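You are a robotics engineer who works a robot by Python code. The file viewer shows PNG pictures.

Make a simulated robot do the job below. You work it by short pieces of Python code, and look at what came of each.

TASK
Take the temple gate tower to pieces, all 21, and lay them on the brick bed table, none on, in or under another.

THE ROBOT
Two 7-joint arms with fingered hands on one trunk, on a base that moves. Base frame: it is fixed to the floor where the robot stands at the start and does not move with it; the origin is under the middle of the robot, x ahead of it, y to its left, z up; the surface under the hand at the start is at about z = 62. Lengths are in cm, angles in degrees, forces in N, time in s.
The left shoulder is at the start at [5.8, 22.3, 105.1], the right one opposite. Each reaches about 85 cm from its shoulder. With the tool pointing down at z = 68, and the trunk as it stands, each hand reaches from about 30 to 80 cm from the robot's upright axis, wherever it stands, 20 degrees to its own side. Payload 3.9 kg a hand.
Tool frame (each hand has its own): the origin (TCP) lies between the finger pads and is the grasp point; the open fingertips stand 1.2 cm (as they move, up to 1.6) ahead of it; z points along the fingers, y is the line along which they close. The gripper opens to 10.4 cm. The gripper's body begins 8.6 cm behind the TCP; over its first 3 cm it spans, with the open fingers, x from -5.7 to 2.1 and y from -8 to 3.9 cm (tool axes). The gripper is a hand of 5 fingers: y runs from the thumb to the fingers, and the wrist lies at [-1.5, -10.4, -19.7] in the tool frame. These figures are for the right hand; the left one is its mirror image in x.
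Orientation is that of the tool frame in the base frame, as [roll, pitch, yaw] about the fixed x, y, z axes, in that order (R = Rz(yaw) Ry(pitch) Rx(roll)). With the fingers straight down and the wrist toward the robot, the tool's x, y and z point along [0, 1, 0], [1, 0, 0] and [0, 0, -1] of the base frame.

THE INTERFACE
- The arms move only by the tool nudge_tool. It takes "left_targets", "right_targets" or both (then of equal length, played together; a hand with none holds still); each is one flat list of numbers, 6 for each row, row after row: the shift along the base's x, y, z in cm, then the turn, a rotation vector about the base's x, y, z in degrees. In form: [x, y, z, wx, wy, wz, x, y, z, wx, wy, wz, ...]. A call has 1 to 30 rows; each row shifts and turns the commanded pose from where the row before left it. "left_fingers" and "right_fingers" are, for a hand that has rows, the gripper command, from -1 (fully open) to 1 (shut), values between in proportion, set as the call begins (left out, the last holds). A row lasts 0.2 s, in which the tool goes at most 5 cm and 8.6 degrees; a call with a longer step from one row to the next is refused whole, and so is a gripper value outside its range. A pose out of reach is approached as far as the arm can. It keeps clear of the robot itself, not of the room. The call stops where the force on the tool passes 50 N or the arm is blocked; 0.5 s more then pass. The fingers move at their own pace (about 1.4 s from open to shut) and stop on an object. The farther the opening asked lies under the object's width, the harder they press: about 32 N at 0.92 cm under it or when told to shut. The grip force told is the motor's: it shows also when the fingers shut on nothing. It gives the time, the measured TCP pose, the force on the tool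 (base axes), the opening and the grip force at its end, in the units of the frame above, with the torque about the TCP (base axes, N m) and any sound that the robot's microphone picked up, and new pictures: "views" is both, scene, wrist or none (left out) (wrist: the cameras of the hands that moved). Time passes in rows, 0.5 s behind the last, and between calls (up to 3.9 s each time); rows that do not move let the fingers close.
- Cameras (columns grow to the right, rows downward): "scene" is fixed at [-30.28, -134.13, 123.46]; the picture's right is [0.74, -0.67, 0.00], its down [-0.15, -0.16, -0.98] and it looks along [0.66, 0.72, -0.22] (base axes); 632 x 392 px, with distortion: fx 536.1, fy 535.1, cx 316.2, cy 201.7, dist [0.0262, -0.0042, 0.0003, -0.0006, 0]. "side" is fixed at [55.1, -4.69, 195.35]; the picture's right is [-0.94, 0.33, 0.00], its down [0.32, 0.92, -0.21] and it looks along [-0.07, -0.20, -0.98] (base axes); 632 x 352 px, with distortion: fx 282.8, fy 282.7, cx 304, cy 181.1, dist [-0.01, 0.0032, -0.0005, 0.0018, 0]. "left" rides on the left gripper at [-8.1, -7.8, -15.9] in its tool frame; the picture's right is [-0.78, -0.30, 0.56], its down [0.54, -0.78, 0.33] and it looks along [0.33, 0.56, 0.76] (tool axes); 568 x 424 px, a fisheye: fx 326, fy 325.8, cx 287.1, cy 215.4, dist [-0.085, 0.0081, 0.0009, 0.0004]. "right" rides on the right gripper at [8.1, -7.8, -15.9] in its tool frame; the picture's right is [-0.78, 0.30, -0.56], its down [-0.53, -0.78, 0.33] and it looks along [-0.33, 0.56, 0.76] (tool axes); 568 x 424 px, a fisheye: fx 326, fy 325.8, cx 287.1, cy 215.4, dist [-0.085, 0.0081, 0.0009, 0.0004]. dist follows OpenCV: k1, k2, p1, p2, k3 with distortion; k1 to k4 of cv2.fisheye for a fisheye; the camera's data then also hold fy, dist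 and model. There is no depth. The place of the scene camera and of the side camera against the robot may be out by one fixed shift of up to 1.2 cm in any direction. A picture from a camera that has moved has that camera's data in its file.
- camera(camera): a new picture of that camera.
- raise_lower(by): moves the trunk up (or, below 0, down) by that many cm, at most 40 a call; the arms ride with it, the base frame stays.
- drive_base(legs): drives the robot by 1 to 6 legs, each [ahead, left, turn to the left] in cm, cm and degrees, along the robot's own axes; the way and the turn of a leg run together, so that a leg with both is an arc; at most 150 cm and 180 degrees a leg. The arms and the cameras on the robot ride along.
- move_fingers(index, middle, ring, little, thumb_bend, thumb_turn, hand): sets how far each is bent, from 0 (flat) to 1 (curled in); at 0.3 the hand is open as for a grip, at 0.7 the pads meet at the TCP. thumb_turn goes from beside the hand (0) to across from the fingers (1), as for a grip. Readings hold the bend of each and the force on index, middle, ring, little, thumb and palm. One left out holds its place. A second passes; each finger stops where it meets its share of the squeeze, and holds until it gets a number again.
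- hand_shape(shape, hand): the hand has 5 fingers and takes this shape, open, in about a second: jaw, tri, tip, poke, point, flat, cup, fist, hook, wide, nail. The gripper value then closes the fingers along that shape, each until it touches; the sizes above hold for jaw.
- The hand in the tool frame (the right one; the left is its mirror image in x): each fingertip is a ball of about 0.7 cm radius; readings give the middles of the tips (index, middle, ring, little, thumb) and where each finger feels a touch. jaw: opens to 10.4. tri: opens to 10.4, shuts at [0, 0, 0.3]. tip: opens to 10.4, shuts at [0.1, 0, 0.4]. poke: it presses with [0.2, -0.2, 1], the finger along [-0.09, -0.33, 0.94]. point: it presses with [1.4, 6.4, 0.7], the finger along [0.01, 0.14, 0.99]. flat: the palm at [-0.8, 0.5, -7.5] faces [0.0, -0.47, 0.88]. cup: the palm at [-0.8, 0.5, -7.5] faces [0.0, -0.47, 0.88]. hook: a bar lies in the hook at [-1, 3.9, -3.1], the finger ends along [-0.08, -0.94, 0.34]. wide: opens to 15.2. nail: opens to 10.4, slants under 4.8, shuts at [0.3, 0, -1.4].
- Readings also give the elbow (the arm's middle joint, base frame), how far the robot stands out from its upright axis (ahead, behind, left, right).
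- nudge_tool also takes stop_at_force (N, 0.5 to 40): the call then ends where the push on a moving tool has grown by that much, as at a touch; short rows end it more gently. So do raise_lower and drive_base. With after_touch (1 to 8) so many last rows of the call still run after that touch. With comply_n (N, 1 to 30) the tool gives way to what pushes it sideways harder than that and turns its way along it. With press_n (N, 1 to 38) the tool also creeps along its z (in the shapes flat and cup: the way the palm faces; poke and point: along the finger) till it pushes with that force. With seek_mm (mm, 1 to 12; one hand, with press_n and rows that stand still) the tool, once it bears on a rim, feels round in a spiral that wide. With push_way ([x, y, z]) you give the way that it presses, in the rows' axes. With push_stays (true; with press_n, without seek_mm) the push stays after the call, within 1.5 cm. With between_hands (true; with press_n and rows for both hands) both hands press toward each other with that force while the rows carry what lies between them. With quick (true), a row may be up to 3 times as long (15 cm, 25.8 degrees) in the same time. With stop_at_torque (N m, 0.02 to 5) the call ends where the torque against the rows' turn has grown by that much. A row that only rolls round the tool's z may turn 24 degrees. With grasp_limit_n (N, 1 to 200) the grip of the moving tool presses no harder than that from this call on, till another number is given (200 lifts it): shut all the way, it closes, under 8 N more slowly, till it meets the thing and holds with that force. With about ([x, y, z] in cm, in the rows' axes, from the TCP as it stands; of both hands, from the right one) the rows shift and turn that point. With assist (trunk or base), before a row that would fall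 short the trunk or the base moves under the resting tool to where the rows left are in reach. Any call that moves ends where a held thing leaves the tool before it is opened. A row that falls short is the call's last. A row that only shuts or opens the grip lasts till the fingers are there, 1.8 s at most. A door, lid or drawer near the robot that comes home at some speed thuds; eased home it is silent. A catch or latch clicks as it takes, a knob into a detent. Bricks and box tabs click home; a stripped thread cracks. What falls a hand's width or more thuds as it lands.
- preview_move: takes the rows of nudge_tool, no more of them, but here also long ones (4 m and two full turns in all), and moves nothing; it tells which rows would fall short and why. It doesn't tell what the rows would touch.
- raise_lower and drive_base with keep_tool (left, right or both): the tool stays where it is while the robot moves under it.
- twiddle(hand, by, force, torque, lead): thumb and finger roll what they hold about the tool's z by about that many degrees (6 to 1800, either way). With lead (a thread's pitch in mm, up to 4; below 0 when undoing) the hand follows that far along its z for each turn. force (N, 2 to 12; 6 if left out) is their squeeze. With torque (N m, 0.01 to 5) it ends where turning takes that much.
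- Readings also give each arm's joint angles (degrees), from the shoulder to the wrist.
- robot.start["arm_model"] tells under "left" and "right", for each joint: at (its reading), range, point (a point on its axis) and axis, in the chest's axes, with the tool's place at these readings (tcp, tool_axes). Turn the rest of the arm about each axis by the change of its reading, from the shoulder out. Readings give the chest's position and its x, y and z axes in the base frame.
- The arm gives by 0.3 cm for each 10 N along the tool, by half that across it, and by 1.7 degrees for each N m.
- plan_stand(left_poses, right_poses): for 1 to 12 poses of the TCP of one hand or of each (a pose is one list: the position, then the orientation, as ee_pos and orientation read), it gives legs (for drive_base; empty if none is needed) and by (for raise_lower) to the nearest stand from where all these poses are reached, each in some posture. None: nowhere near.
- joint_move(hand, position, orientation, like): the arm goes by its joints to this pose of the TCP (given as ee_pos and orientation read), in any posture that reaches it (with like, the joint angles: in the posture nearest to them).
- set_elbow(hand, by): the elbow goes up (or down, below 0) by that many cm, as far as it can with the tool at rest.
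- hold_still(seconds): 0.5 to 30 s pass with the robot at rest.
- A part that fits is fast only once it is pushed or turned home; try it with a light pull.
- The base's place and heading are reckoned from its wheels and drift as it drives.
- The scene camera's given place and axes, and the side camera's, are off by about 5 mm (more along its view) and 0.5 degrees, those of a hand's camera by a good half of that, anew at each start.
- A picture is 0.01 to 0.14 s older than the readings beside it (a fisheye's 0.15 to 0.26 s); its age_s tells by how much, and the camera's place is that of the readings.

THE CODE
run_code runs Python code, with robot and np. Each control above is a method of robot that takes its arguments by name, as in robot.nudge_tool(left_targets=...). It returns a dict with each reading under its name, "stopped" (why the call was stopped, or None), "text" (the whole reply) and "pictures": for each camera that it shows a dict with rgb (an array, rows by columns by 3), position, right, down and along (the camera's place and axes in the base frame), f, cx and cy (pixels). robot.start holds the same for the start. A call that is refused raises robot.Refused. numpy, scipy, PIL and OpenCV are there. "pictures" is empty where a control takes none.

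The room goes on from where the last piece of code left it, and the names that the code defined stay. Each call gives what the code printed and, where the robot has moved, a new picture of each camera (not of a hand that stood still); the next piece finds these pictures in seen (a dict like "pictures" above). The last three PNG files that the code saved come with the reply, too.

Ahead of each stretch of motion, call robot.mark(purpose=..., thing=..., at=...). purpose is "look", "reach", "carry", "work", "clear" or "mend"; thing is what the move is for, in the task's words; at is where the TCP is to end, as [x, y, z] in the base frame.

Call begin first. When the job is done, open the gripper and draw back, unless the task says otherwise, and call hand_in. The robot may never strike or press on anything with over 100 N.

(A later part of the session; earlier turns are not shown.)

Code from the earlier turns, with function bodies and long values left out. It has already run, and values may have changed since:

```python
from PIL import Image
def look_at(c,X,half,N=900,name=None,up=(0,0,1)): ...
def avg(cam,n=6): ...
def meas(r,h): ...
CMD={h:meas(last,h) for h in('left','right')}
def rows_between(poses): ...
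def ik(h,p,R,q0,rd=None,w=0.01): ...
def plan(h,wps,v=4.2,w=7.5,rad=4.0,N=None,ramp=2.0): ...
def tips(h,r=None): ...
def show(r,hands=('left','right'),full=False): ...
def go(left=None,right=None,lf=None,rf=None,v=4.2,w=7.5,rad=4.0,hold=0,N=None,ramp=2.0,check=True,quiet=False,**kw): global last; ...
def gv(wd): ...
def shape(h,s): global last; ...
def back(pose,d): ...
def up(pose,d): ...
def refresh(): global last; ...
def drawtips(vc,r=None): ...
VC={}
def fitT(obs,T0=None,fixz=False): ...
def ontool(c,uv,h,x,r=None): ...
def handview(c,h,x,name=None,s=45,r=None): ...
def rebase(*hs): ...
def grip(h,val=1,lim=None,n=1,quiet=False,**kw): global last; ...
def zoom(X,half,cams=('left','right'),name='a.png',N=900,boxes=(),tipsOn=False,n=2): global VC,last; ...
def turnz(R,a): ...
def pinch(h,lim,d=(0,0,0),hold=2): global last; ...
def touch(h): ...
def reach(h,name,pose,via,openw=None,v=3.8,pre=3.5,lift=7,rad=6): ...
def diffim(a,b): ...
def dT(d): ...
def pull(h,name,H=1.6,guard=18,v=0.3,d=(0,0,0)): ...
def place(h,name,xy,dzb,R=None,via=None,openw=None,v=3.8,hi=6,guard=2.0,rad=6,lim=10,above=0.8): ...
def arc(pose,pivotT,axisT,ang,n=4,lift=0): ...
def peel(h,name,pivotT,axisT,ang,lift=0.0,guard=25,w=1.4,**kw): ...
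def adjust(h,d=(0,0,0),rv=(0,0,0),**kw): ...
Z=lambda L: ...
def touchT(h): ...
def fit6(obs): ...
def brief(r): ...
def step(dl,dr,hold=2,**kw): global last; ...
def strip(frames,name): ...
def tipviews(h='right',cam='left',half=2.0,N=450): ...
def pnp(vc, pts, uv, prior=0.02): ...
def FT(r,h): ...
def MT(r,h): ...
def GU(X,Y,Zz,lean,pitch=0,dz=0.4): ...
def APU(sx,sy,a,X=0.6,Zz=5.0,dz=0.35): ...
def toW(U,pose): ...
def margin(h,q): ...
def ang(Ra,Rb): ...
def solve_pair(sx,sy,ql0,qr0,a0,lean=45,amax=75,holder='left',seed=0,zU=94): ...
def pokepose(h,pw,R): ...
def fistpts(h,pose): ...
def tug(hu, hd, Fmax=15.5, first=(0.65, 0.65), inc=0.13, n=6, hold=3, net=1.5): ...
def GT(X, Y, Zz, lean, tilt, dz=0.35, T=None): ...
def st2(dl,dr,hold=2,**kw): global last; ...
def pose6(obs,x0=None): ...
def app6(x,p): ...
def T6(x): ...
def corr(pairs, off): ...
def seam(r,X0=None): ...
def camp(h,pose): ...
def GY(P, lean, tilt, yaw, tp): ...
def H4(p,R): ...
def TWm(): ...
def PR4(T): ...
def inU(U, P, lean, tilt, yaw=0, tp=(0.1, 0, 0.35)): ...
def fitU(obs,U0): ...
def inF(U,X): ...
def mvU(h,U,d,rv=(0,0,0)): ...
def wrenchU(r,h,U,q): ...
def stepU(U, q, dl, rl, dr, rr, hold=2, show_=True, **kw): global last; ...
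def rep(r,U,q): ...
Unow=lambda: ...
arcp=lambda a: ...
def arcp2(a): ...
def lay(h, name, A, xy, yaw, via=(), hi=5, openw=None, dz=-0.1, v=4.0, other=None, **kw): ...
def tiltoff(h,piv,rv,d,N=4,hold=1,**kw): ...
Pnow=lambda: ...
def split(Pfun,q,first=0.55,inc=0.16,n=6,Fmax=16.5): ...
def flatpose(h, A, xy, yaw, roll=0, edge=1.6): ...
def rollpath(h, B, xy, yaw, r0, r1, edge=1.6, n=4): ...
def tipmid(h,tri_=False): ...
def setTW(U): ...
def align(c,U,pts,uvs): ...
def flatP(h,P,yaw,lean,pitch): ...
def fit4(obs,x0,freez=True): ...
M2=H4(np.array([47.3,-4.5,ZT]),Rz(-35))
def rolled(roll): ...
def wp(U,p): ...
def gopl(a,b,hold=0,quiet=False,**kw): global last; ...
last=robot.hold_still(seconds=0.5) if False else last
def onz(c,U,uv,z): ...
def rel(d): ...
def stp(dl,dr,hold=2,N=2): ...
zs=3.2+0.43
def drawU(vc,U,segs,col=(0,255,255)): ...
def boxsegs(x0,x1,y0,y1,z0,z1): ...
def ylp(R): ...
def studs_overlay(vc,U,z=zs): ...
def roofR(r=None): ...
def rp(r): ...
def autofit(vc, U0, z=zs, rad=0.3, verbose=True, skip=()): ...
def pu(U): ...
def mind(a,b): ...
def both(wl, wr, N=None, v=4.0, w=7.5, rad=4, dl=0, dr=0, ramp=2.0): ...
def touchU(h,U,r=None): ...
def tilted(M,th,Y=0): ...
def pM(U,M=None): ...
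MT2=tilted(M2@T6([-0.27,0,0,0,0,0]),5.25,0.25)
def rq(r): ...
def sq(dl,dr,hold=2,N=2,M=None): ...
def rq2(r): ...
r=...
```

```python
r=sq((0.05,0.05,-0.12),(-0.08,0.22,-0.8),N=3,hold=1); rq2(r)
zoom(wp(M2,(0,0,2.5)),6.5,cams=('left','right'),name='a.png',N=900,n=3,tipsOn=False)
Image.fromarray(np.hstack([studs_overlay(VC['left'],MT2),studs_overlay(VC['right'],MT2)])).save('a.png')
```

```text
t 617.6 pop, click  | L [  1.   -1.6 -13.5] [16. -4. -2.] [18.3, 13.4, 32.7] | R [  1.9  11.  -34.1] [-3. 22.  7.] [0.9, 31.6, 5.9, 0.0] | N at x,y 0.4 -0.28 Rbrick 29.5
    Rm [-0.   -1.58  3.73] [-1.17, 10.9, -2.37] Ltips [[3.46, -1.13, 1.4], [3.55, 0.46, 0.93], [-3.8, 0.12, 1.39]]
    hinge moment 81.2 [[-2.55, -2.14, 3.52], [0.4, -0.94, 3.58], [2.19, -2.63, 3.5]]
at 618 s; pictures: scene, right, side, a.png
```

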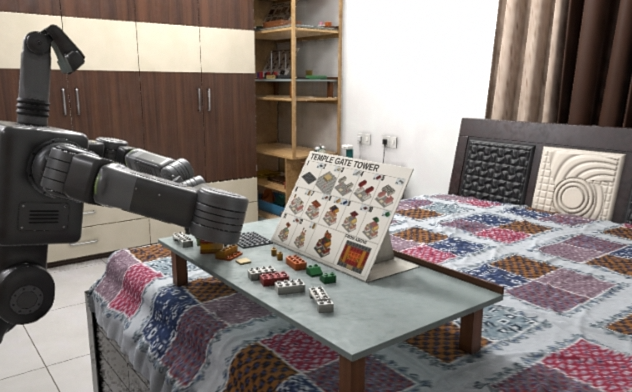

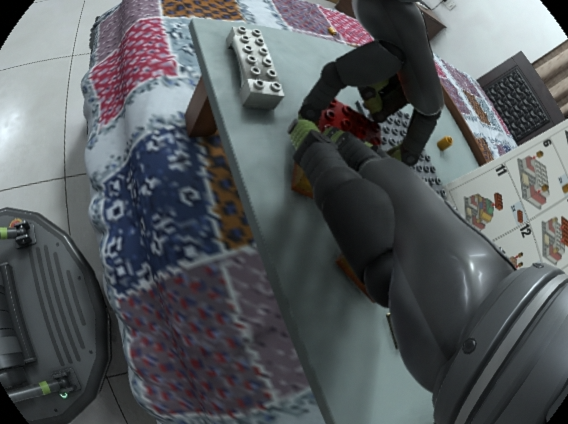

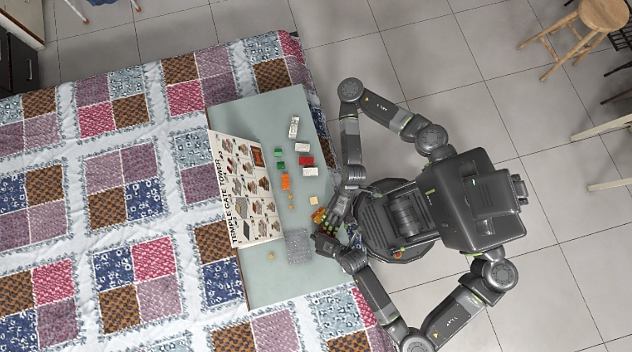

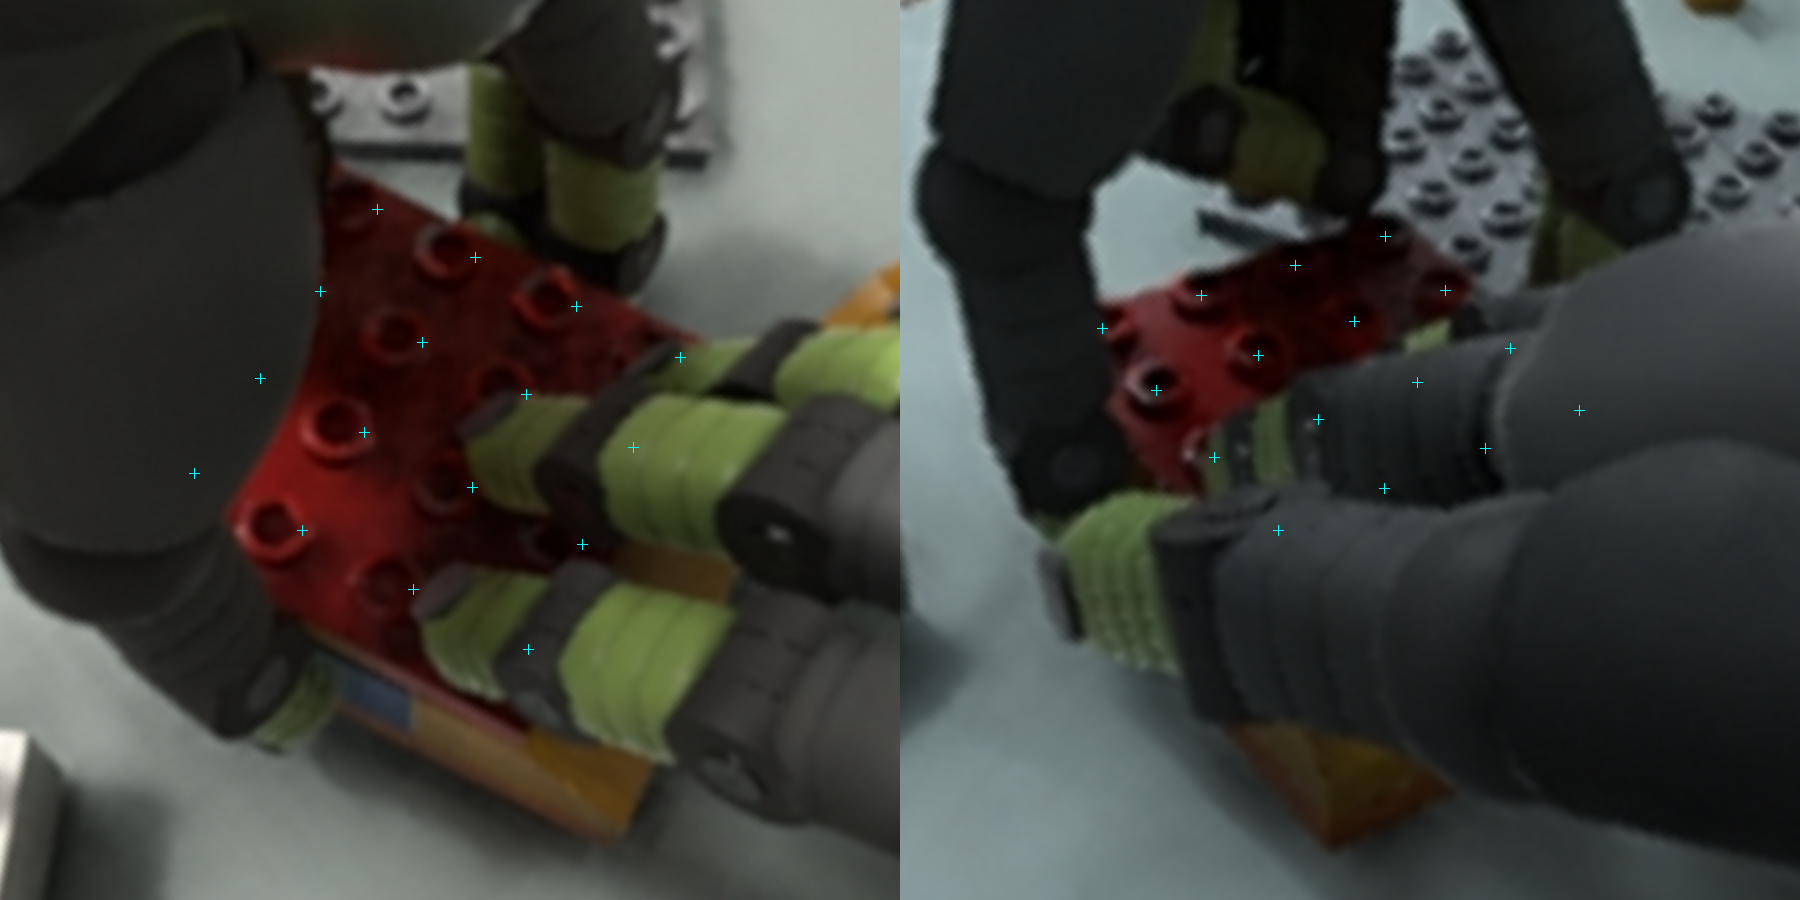

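```python
c=avg('left',10); v=look_at(c,wp(MT2,(-3.2,-1.5,1.6)),3.6,1100); v['rgb']=np.clip((v['rgb']/255.)**0.55*255,0,255).astype(np.uint8)
c2=avg('left',10); v2=look_at(c2,wp(M2,(0,0,2.5)),6.5,1100); v2['rgb']=np.clip((v2['rgb']/255.)**0.55*255,0,255).astype(np.uint8)
Image.fromarray(np.hstack([v['rgb'],v2['rgb']])).save('a.png'); VA,VB=v,v2
c=avg('scene',12); v=look_at(c,wp(M2,(0,0,1.3)),7,900); Image.fromarray(np.clip((v['rgb']/255.)**0.7*255,0,255).astype(np.uint8)).save('b.png')
```

```text
at 618 s; pictures: b.png
```

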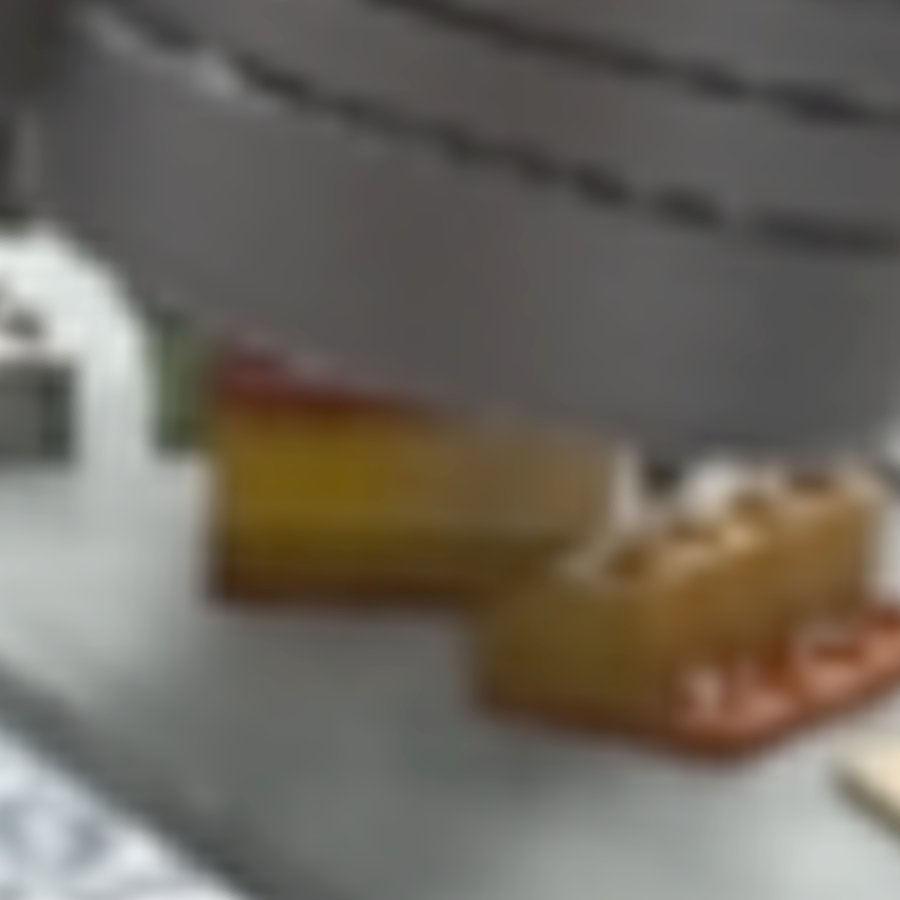

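```python
Image.fromarray(np.hstack([VA['rgb'],VB['rgb']])).save('c.png')
```

```text
at 618 s; pictures: none, as the robot has not moved
```

```python
im=Image.fromarray(np.hstack([VA['rgb'],VB['rgb']])).resize((1800,900),Image.LANCZOS); im.save('c.png'); print(im.size)
```

```text
(1800, 900)
at 618 s; pictures: c.png
```

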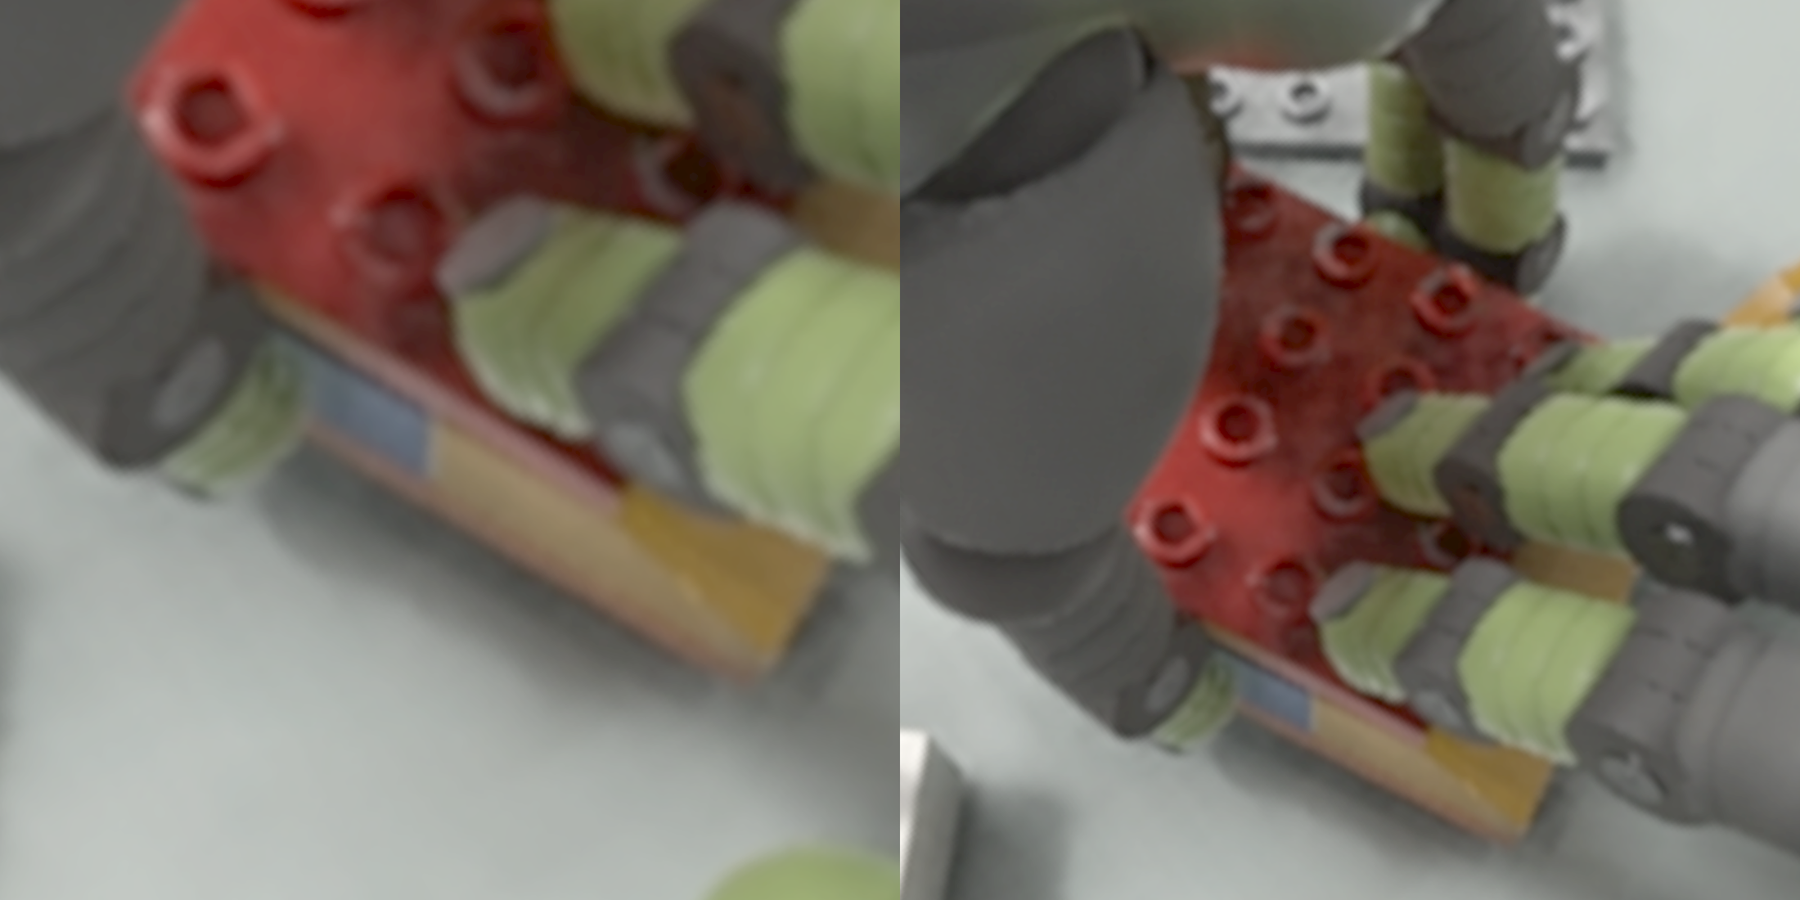

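```python
M3=M2@T6([-0.8,-1.1,0,0,0,0])
L0=CMD['left']; R0_=CMD['right']; dM=lambda d:M2[:3,:3]@np.array(d,float)
PRh=flatP('right',wp(M3,(0,-5.6,5.3)),42,-5,0)
wr=[(R0_[0]+dM([0,0.3,3.0]),R0_[1]),(R0_[0]+dM([0,0.0,6.0]),R0_[1]),PRh]
b=plan('right',wr,v=1.1,w=4,rad=1.0)
n=len(b)-1; print(n)
a=[]
for k in range(n+1):
    u=np.clip((k-3)/3,0,1); u=u*u*(3-2*u); w_=np.clip((k-7)/(n-7),0,1); w_=w_*w_*(3-2*w_)
    a.append((L0[0]+dM(np.array([0,0,0.95])*u+np.array([-0.45,-1.55,0])*w_),L0[1]))
print(robot.preview_move(left_targets=rows_between(a),right_targets=rows_between(b))['text'][:100],mind(a,b))
robot.mark(purpose='work',thing='rest of the roof: slide it off the support brick',at=[float(x) for x in a[-1][0]])
r=gopl(a,b,hold=2); print(inF(M3,tips('left')).round(2).tolist(),inF(M3,tips('right'))[:4].round(2).tolist())
zoom(wp(M3,(0,0,2.0)),6.5,cams=('left','right'),name='a.png',N=900,n=4,tipsOn=False)
```

```text
12
every row is in reach
left fingertips at the last pose, as now bent (base frame): [[48.2, -8.2, 78.0 12.101513272118385
L p [46.   -5.28 78.38] T [-3.18 12.74  2.13] err [-0.06  0.11 -0.07] [ 0.5  1.6 -0.9] F [0.0, 1.1, 2.9] M [-0.09, 0.0, 0.01] w 4.86 g 32.3 ff [17.7, 14.4, 0.0, 0.1, 32.6, 0.0]
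R p [ 33.97 -15.58  79.68] T [-13.82   1.01   3.43] err [-0.12  0.1  -0.03] [-0.4  0.6  0.1] F [-0.1, -0.6, 0.3] M [0.01, 0.02, 0.02] w 9.6 g 0.2 ff [0.0, 0.0, 0.0, 0.0, 0.0, 0.1]
[[3.64, -1.47, 1.83], [3.74, 0.16, 1.51], [0.15, 3.45, 8.12], [0.02, 4.58, 8.21], [-3.5, -0.16, 1.83]] [[-2.42, -6.07, 5.83], [-0.18, -5.55, 5.21], [1.91, -6.88, 5.4], [3.56, -9.44, 6.47]]
at 621 s; pictures: scene, right, left, side, a.png
```

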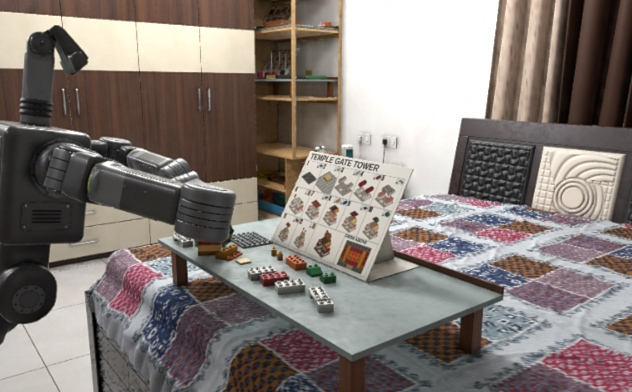

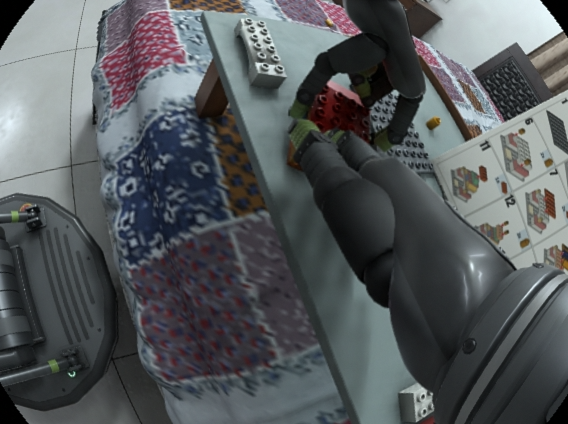

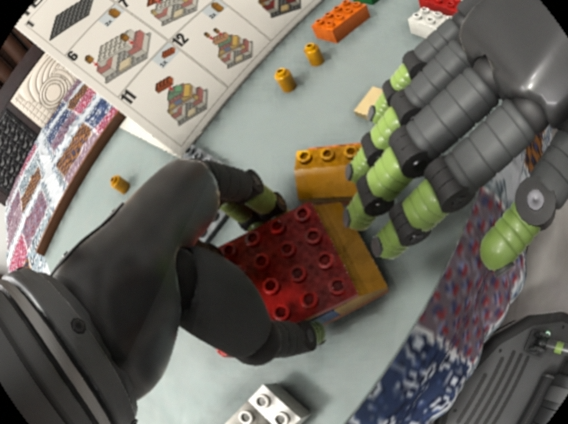

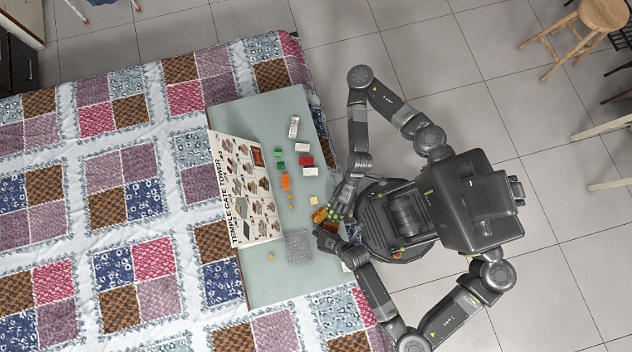

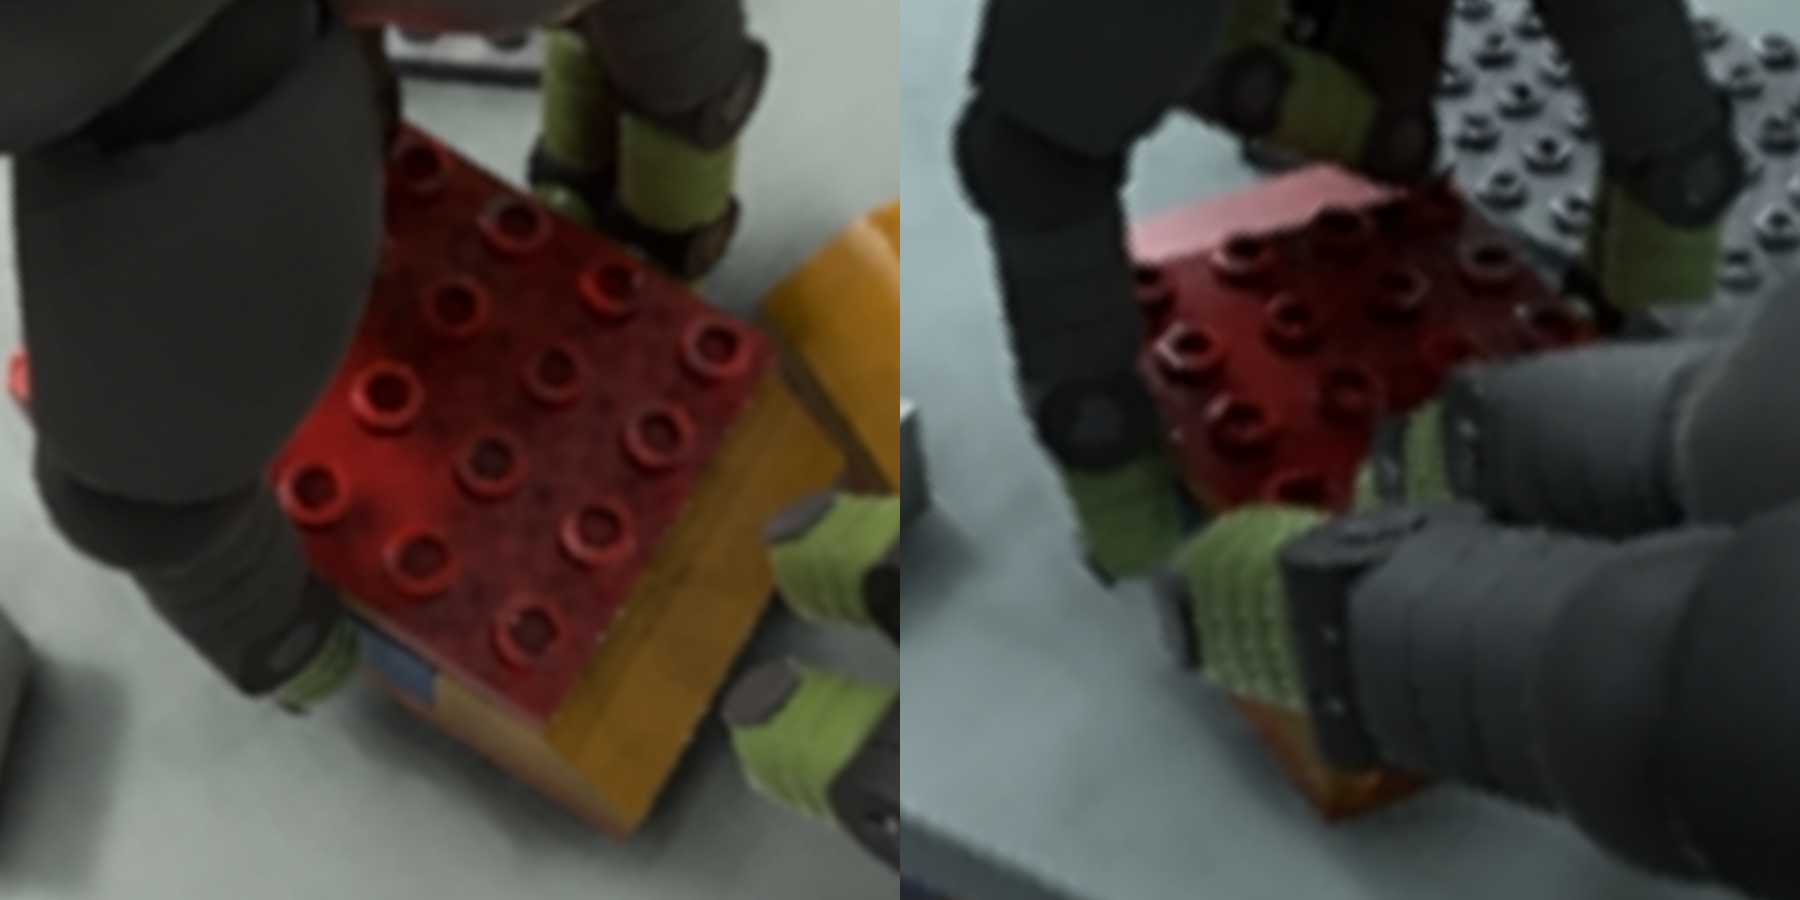

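```python
cr,cl=VC['right'],VC['left']
GL={(2.4,2.4):(417,160),(2.4,.8):(516,218),(2.4,-.8):(616,280),(2.4,-2.4):(716,345),(.8,.8):(456,301),(.8,-.8):(555,369),(.8,-2.4):(659,434),(-.8,.8):(387,392),(-.8,-.8):(491,460),(-.8,-2.4):(597,524),(-2.4,.8):(315,486),(-2.4,-.8):(421,556),(-2.4,-2.4):(531,629)}
GR={(-.8,2.4):(1245,246),(.8,2.4):(1340,220),(-2.4,2.4):(1147,276),(-2.4,.8):(1190,342),(-.8,.8):(1298,313),(.8,.8):(1396,284),(2.4,.8):(1488,255),(-2.4,-.8):(1240,415),(-.8,-.8):(1350,382),(2.4,-.8):(1550,317),(-2.4,-2.4):(1300,491)}
obsL=[(cl,(x,y,zs),np.array(uv)) for (x,y),uv in GL.items()]; obsR=[(cr,(x,y,zs),np.array(uv)-[900,0]) for (x,y),uv in GR.items()]
def hinged(M,th): return M@T6([0,-3.2,2.56,th,0,0])@T6([0,3.2,-2.56,0,0,0])
A0=hinged(M3,6.5)
Ul=fitU(obsL,A0); Ur=fitU(obsR,A0); Ub=fitU(obsL+obsR,A0)
for U in(Ul,Ur,Ub): pM(U,M3); print('   hinge',inF(M3,wp(U,(0,-3.2,2.56))).round(2),'left edge',inF(M3,wp(U,(0,3.2,2.56))).round(2))
ol=[(cl,(-3.2,-4.8,0),np.array([629,841])),(cl,(-3.2,-1.6,2.56),np.array([436,672])),(cl,(-3.2,-1.6,.64),np.array([436,706])),(cl,(3.2,-4.8,1.15),np.array([845,460])),(cl,(-3.2,-3.2,2.56),np.array([548,735])),(cl,(-3.2,-4.8,1.15),np.array([635,822]))]
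Lw=fitU(ol,M3); pM(Lw,M3)
print('brick top rear-left',onz(cr,M3,(425,163),3.2).round(2),'left edge',onz(cr,M3,(230,222),3.2).round(2),'rear edge',onz(cr,M3,(490,192),3.2).round(2))
print('orange corner R cam',onz(cr,M3,(432,826),0).round(2))
```

```text
d [ 0.11 -0.01  0.2   1.66 -0.04 -0.5 ] rms 1.4
  d [ 0.36  0.14 -0.    1.09 -0.36 -0.62] rms 1.6
  d [ 0.17 -0.01  0.15  1.54  0.14 -0.7 ] rms 3.0
[0.11 0.24 0.58] [ 8.2  0.  -0.5]
   hinge [[ 0.08 -3.29  2.66]] left edge [[0.14 3.04 3.56]]
[0.36 0.41 0.39] [ 7.6 -0.3 -0.7]
   hinge [[ 0.31 -3.1   2.51]] left edge [[0.37 3.25 3.35]]
[0.17 0.24 0.52] [ 8.   0.2 -0.7]
   hinge [[ 0.13 -3.29  2.61]] left edge [[0.21 3.05 3.51]]
  d [ 0.23 -0.07  0.1   1.62 -0.78 -0.28] rms 2.2
[ 0.23 -0.07  0.1 ] [ 1.6 -0.8 -0.3]
brick top rear-left [2.72 5.72 3.2 ] left edge [-0.88  5.54  3.2 ] rear edge [3.18 4.36 3.2 ]
orange corner R cam [-2.87 -4.67  0.  ]
at 621 s; pictures: none, as the robot has not moved
```

```python
M3=M3@T6([0.2,0,0,0,0,-0.6]); RED=hinged(M3,7.6)
robot.mark(purpose='reach',thing='red plate of the roof',at=[float(x) for x in wp(RED,(0,2.3,2.8))])
r=grip('left',gv(7.8),quiet=True)
PG=inU(M3,inF(M3,wp(RED,(0,2.25,2.82)))[0],12,0,0,tp=(-0.1,0,0.35))
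PLh=up(PG,2.6)
eR=meas(last,'right')[0]-CMD['right'][0]
PRh=flatP('right',wp(M3,(0.05,-4.95,2.95))-eR,42,4,0)
a,b,ok=both([up(CMD['left'],2.5),PLh],[PRh],v=1.5,w=4,rad=1.5)
if ok:
    r=gopl(a,b); shape('left','tip')
    print(inF(M3,tips('left')).round(2).tolist(),inF(M3,tips('right'))[:4].round(2).tolist())
    zoom(wp(M3,(0,0,2.0)),6.5,cams=('left','right'),name='a.png',N=900,n=3,tipsOn=True)
    Image.fromarray(np.hstack([studs_overlay(VC['left'],RED),studs_overlay(VC['right'],RED)])).save('a.png')
```

```text
rows 6 cam gap 17.1 right hand would fall short: row 4 (row 4: joint 4 at its end (1 is at the shoulder); short by 0.6 cm and 2.0 degrees; the last pose is in reach with the trunk moved by 5.0 cm; with assist the robot looks for a place from which the rows are in reach)
left fingertips at the last pose, as now bent (ba
at 622 s; pictures: scene, left, side
```

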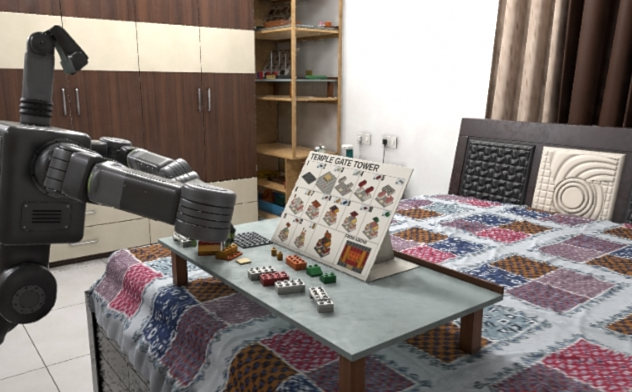

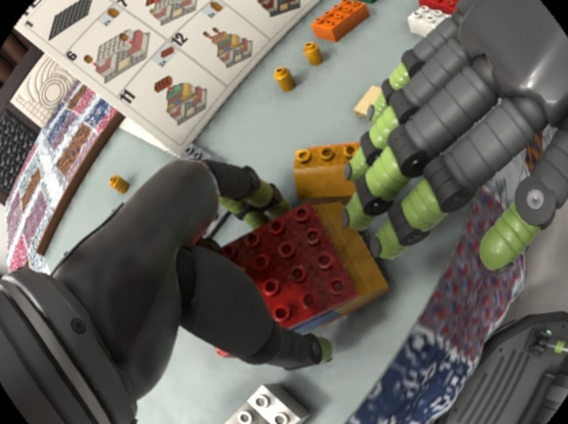

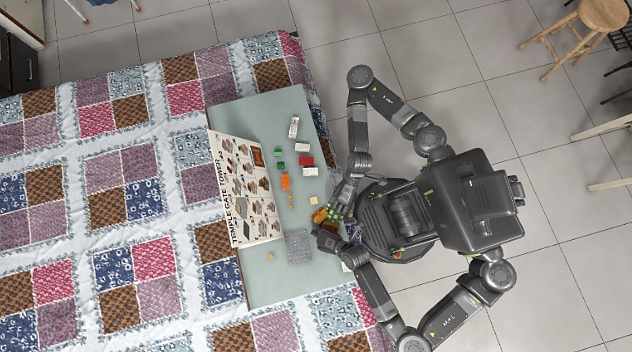

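```python
print(last['right_joint angles'])
for yw,ln,pt in[(42,4,0),(42,0,0),(42,0,-4),(42,4,-5),(42,4,-8),(50,2,-3),(55,2,-3),(55,4,0),(60,4,0)]:
    P=flatP('right',wp(M3,(0.05,-4.2,1.5)),yw,ln,pt); q,e=ik('right',*P,last['right_joint angles'])
    t=robot.preview_move(right_targets=rows_between([CMD['right'],up(P,2),P]))['text']
    print(yw,ln,pt,q.round(),round(e,2),round(np.linalg.norm(camp('left',PG)-camp('right',P)),1),t[:60].replace('\n',' '))
```

```text
[78.3, 71.6, -82.9, 143.4, -120.8, 54.4, -143.0]
42 4 0 [  72.   64.  -86.  142. -141.   60. -137.] 0.01 19.7 every row is in reach right fingertips at the last pose, as 
42 0 0 [  72.   66.  -86.  141. -136.   56. -139.] 0.01 19.4 every row is in reach right fingertips at the last pose, as 
42 0 -4 [  76.   64.  -86.  140. -130.   61. -140.] 0.01 18.1 every row is in reach right fingertips at the last pose, as 
42 4 -5 [  77.   61.  -86.  141. -133.   66. -138.] 0.01 18.1 every row is in reach right fingertips at the last pose, as 
42 4 -8 [  79.   59.  -86.  140. -129.   69. -138.] 0.01 17.1 every row is in reach right fingertips at the last pose, as 
50 2 -3 [  77.   66.  -87.  137. -125.   55. -153.] 0.0 19.7 every row is in reach right fingertips at the last pose, as 
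55 2 -3 [  78.   67.  -87.  134. -119.   52. -163.] 0.01 20.4 every row is in reach right fingertips at the last pose, as 
55 4 0 [  76.   69.  -88.  136. -125.   48. -162.] 0.01 21.5 every row is in reach right fingertips at the last pose, as 
60 4 0 [  81.   69.  -92.  133. -117.   44. -172.] 0.04 22.1 every row is in reach right fingertips at the last pose, as
at 622 s; pictures: scene, side
```

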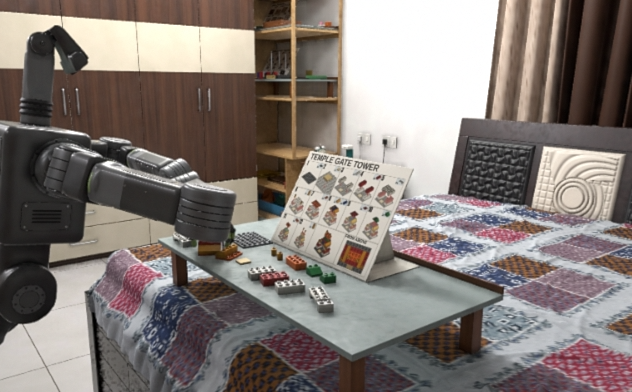

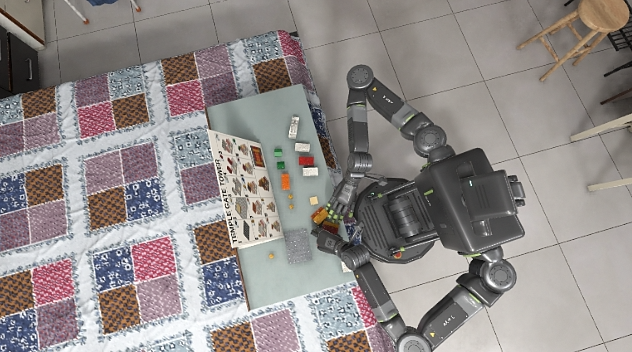

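```python
PG=inU(M3,inF(M3,wp(RED,(0,2.25,2.82)))[0],8,0,0,tp=(-0.1,0,0.35)); PLh=up(PG,2.6)
PRh=flatP('right',wp(M3,(0.0,-4.95,2.95))-eR,49,4,-3)
a,b,ok=both([up(CMD['left'],2.5),PLh],[PRh],v=1.5,w=4,rad=1.5)
if ok:
    r=gopl(a,b); shape('left','tip')
    print(inF(M3,tips('left')).round(2).tolist(),inF(M3,tips('right'))[:4].round(2).tolist(),r['right_joint angles'])
    zoom(wp(M3,(0,0,2.0)),6.5,cams=('left','right'),name='a.png',N=900,n=3,tipsOn=True)
    Image.fromarray(np.hstack([studs_overlay(VC['left'],RED),studs_overlay(VC['right'],RED)])).save('a.png')
```

```text
rows 6 cam gap 17.2 every row is in reach
left fingertips at the last pose, as now bent (base frame): [[50.7, -6.6, 82.2], [51.7, -5.1, 81.9], [49.0, -0.1, 87.8], [49.7, 1.0, 88.2], [43.7, -0.3, 82.4]]
right fingertips at the last pose, as now bent (base frame): [[41.0, -8.3, 79.3], [43.2, -9.0, 79.0], [44.4, -11.1, 79
L p [47.63 -3.11 82.7 ] T [-1.84 15.1   6.45] err [ 0.1   0.06 -0.02] [ 0.5  1.6 -0.6] F [0.9, 0.1, -0.3] M [-0.02, -0.01, 0.0] w 7.7 g 0.1 ff [0.1, 0.0, 0.0, 0.1, 0.0, 0.0]
R p [ 35.57 -16.44  77.58] T [-12.12   0.36   1.33] err [-0.07  0.14 -0.23] [-0.5  0.5 -0. ] F [0.3, 1.0, 0.6] M [-0.01, -0.03, 0.03] w 9.6 g 0.0 ff [0.0, 0.1, 0.1, 0.0, 0.1, 0.0]
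left tip [[0.03, 5.82, 0.17], [0.94, -0.43, -4.28], [2.57, -0.69, -5.48], [3.68, -0.83, -6.24], [-0.01, -5.93, 0.27]] [0.31, 0.9, 0.95, 0.96, 0.33, 0.97] 9.75
[[5.87, 2.37, 6.14], [-0.24, 3.99, 10.57], [-0.45, 5.78, 11.53], [-0.56, 7.0, 12.12], [-5.87, 2.44, 6.37]] [[-2.25, -5.66, 3.06], [-0.03, -4.88, 2.72], [2.16, -5.89, 3.33], [3.93, -8.12, 4.83]] [79.7, 67.4, -87.1, 141.0, -126.0, 58.2, -150.2]
at 628 s; pictures: scene, right, left, side, a.png
```

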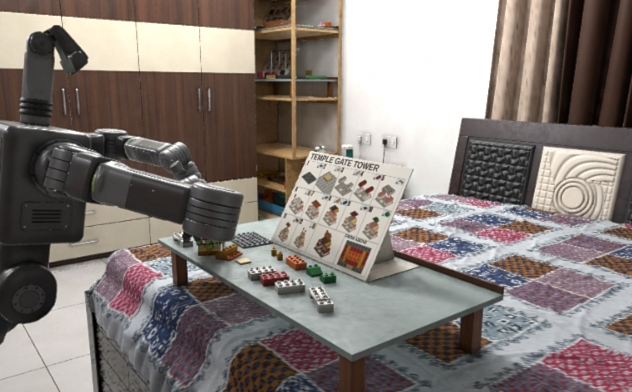

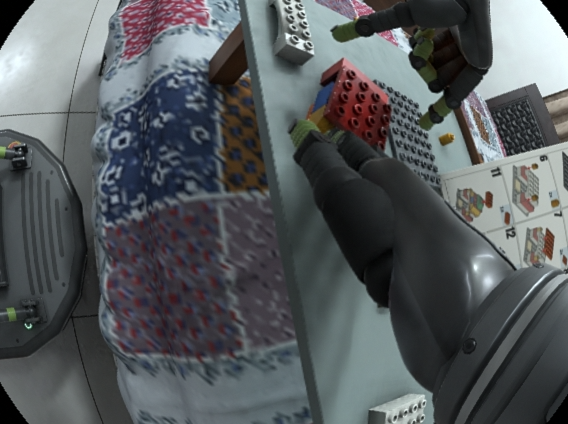

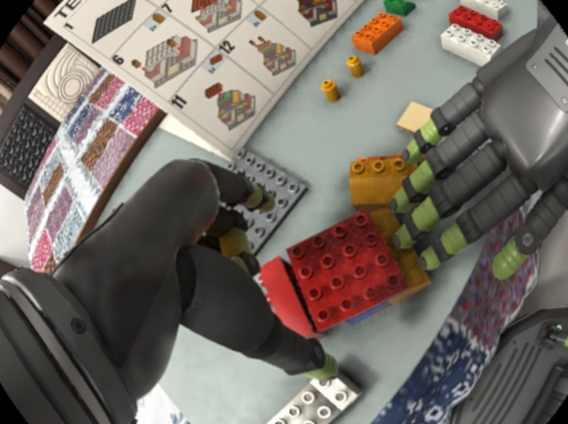

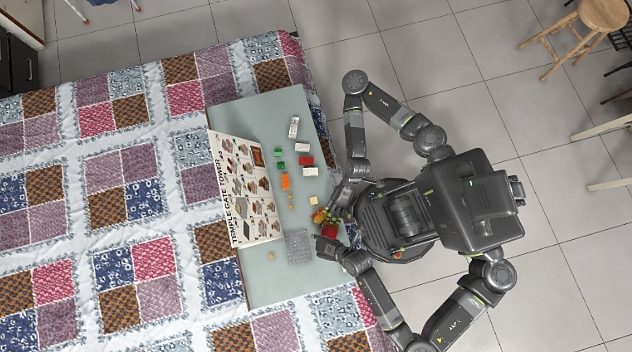

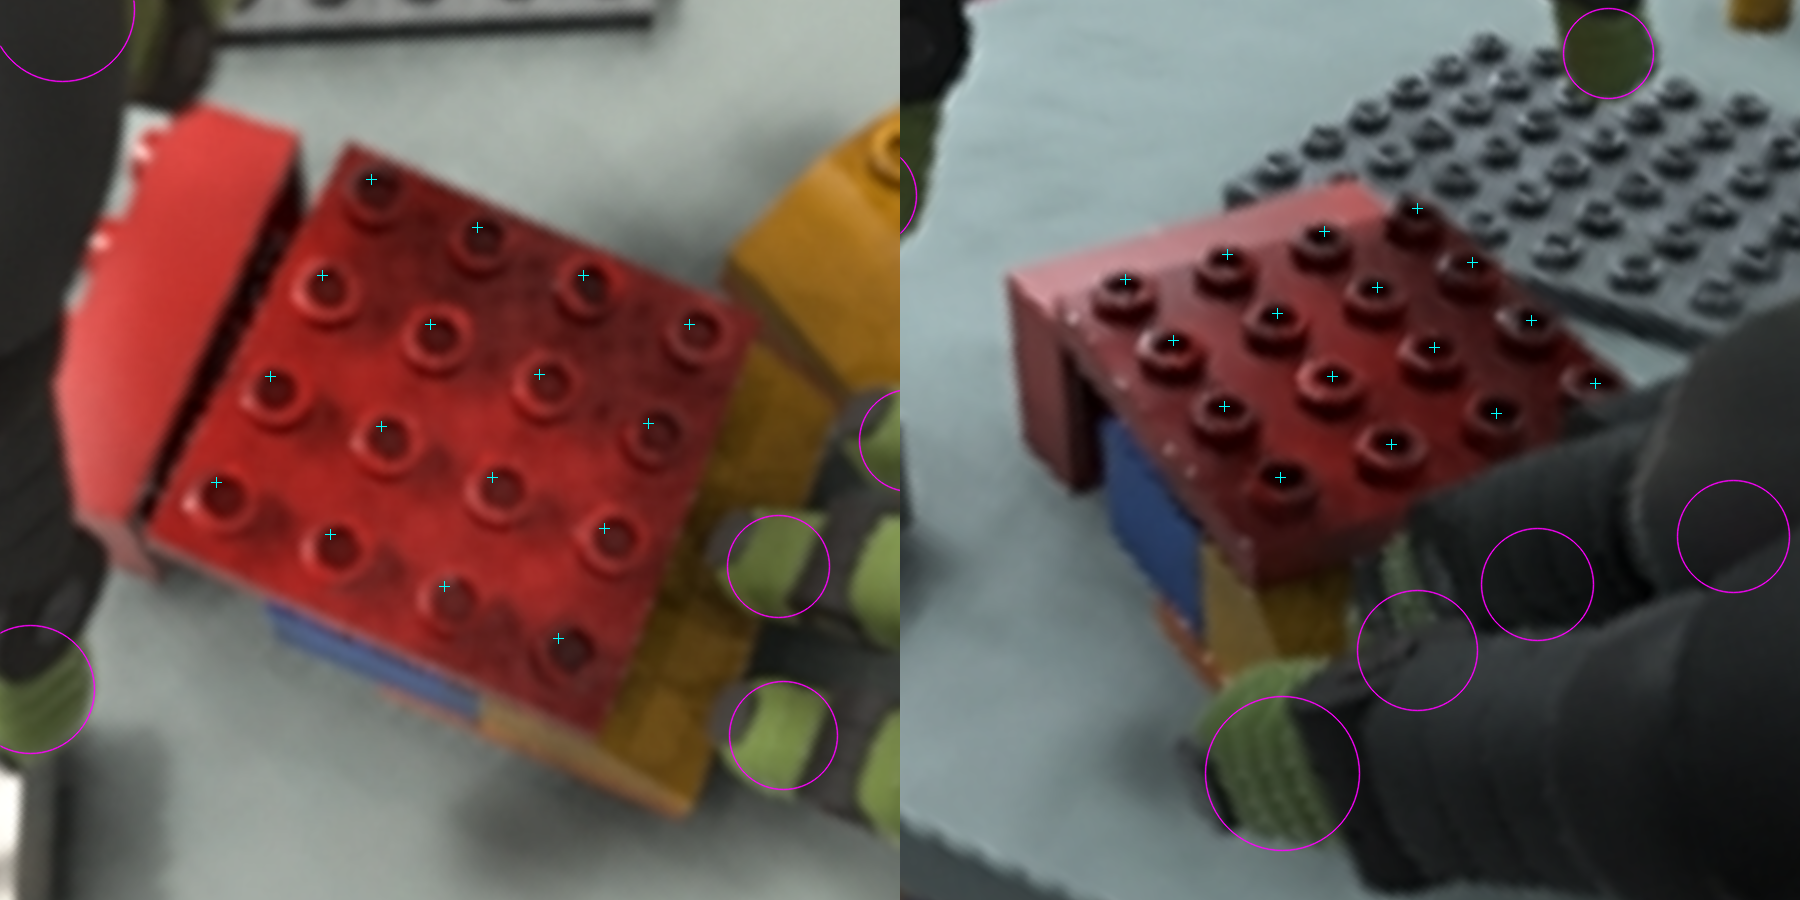

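```python
cr,cl=VC['right'],VC['left']
GL={(2.4,2.4):(376,188),(2.4,.8):(483,237),(2.4,-.8):(589,285),(2.4,-2.4):(697,332),(.8,2.4):(326,287),(.8,.8):(436,336),(.8,-.8):(546,384),(.8,-2.4):(656,432),(-.8,2.4):(275,390),(-.8,.8):(387,439),(-.8,-.8):(500,488),(-.8,-2.4):(613,538),(-2.4,2.4):(222,497),(-2.4,.8):(337,547),(-2.4,-.8):(453,598),(-2.4,-2.4):(568,648)}
GR={(-2.4,2.4):(1125,286),(-.8,2.4):(1226,263),(.8,2.4):(1322,241),(2.4,2.4):(1415,218),(-2.4,.8):(1172,346),(-.8,.8):(1276,320),(.8,.8):(1376,294),(2.4,.8):(1470,269),(-2.4,-.8):(1225,411),(-.8,-.8):(1332,380),(.8,-.8):(1434,352),(2.4,-.8):(1531,324),(-2.4,-2.4):(1282,480),(-.8,-2.4):(1392,447),(.8,-2.4):(1496,414),(2.4,-2.4):(1596,384)}
obsL=[(cl,(x,y,zs),np.array(uv)) for (x,y),uv in GL.items()]; obsR=[(cr,(x,y,zs),np.array(uv)-[900,0]) for (x,y),uv in GR.items()]
Ul=fitU(obsL,RED); Ur=fitU(obsR,RED); Ub=fitU(obsL+obsR,RED)
for U in(Ul,Ur,Ub): pM(U,M3); print('   hinge',inF(M3,wp(U,(0,-3.2,2.56))).round(2),'grip',inF(M3,wp(U,(-3.2,2.25,2.88))).round(2),inF(M3,wp(U,(3.2,2.25,2.88))).round(2))
v=look_at(avg('right',8),wp(M3,(-3.2,0,2)),3.5,900); v['rgb']=np.clip((v['rgb']/255.)**0.65*255,0,255).astype(np.uint8)
w=dict(v); w['rgb']=v['rgb'].copy()
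drawU(w,Ur,[((-3.2,-3.2,2.56),(-3.2,3.2,2.56)),((-3.2,-3.2,3.2),(-3.2,3.2,3.2)),((-3.2,3.2,2.56),(-3.2,3.2,3.2))])
drawU(w,M3,[((-3.2,-3.2,2.56),(-3.2,1.6,2.56)),((-3.2,1.6,.64),(-3.2,1.6,2.56)),((-3.2,-1.6,.64),(-3.2,-1.6,2.56)),((-3.2,-4.8,.64),(-3.2,1.6,.64)),((-3.2,-4.8,0),(-3.2,0,0))],(255,255,0))
Image.fromarray(np.hstack([v['rgb'],w['rgb']])).save('a.png')
```

```text
d [-0.11 -0.18  0.07 -0.64 -0.13  0.46] rms 0.7
  d [-0.05 -0.13 -0.06 -1.46  0.3   0.34] rms 0.7
  d [-0.12 -0.23  0.03 -1.54  0.27  0.31] rms 1.0
[-0.11  0.13  0.49] [ 7.  -0.2  0.4]
   hinge [[-0.09 -3.36  2.64]] grip [[-3.34  1.99  3.61]] [[3.06 2.03 3.63]]
[-0.05  0.19  0.37] [6.1 0.3 0.4]
   hinge [[-0.01 -3.26  2.58]] grip [[-3.24  2.1   3.49]] [[3.16 2.14 3.46]]
[-0.12  0.07  0.45] [6.1 0.2 0.3]
   hinge [[-0.09 -3.38  2.65]] grip [[-3.32  1.99  3.56]] [[3.08 2.03 3.53]]
at 633 s; pictures: a.png
```

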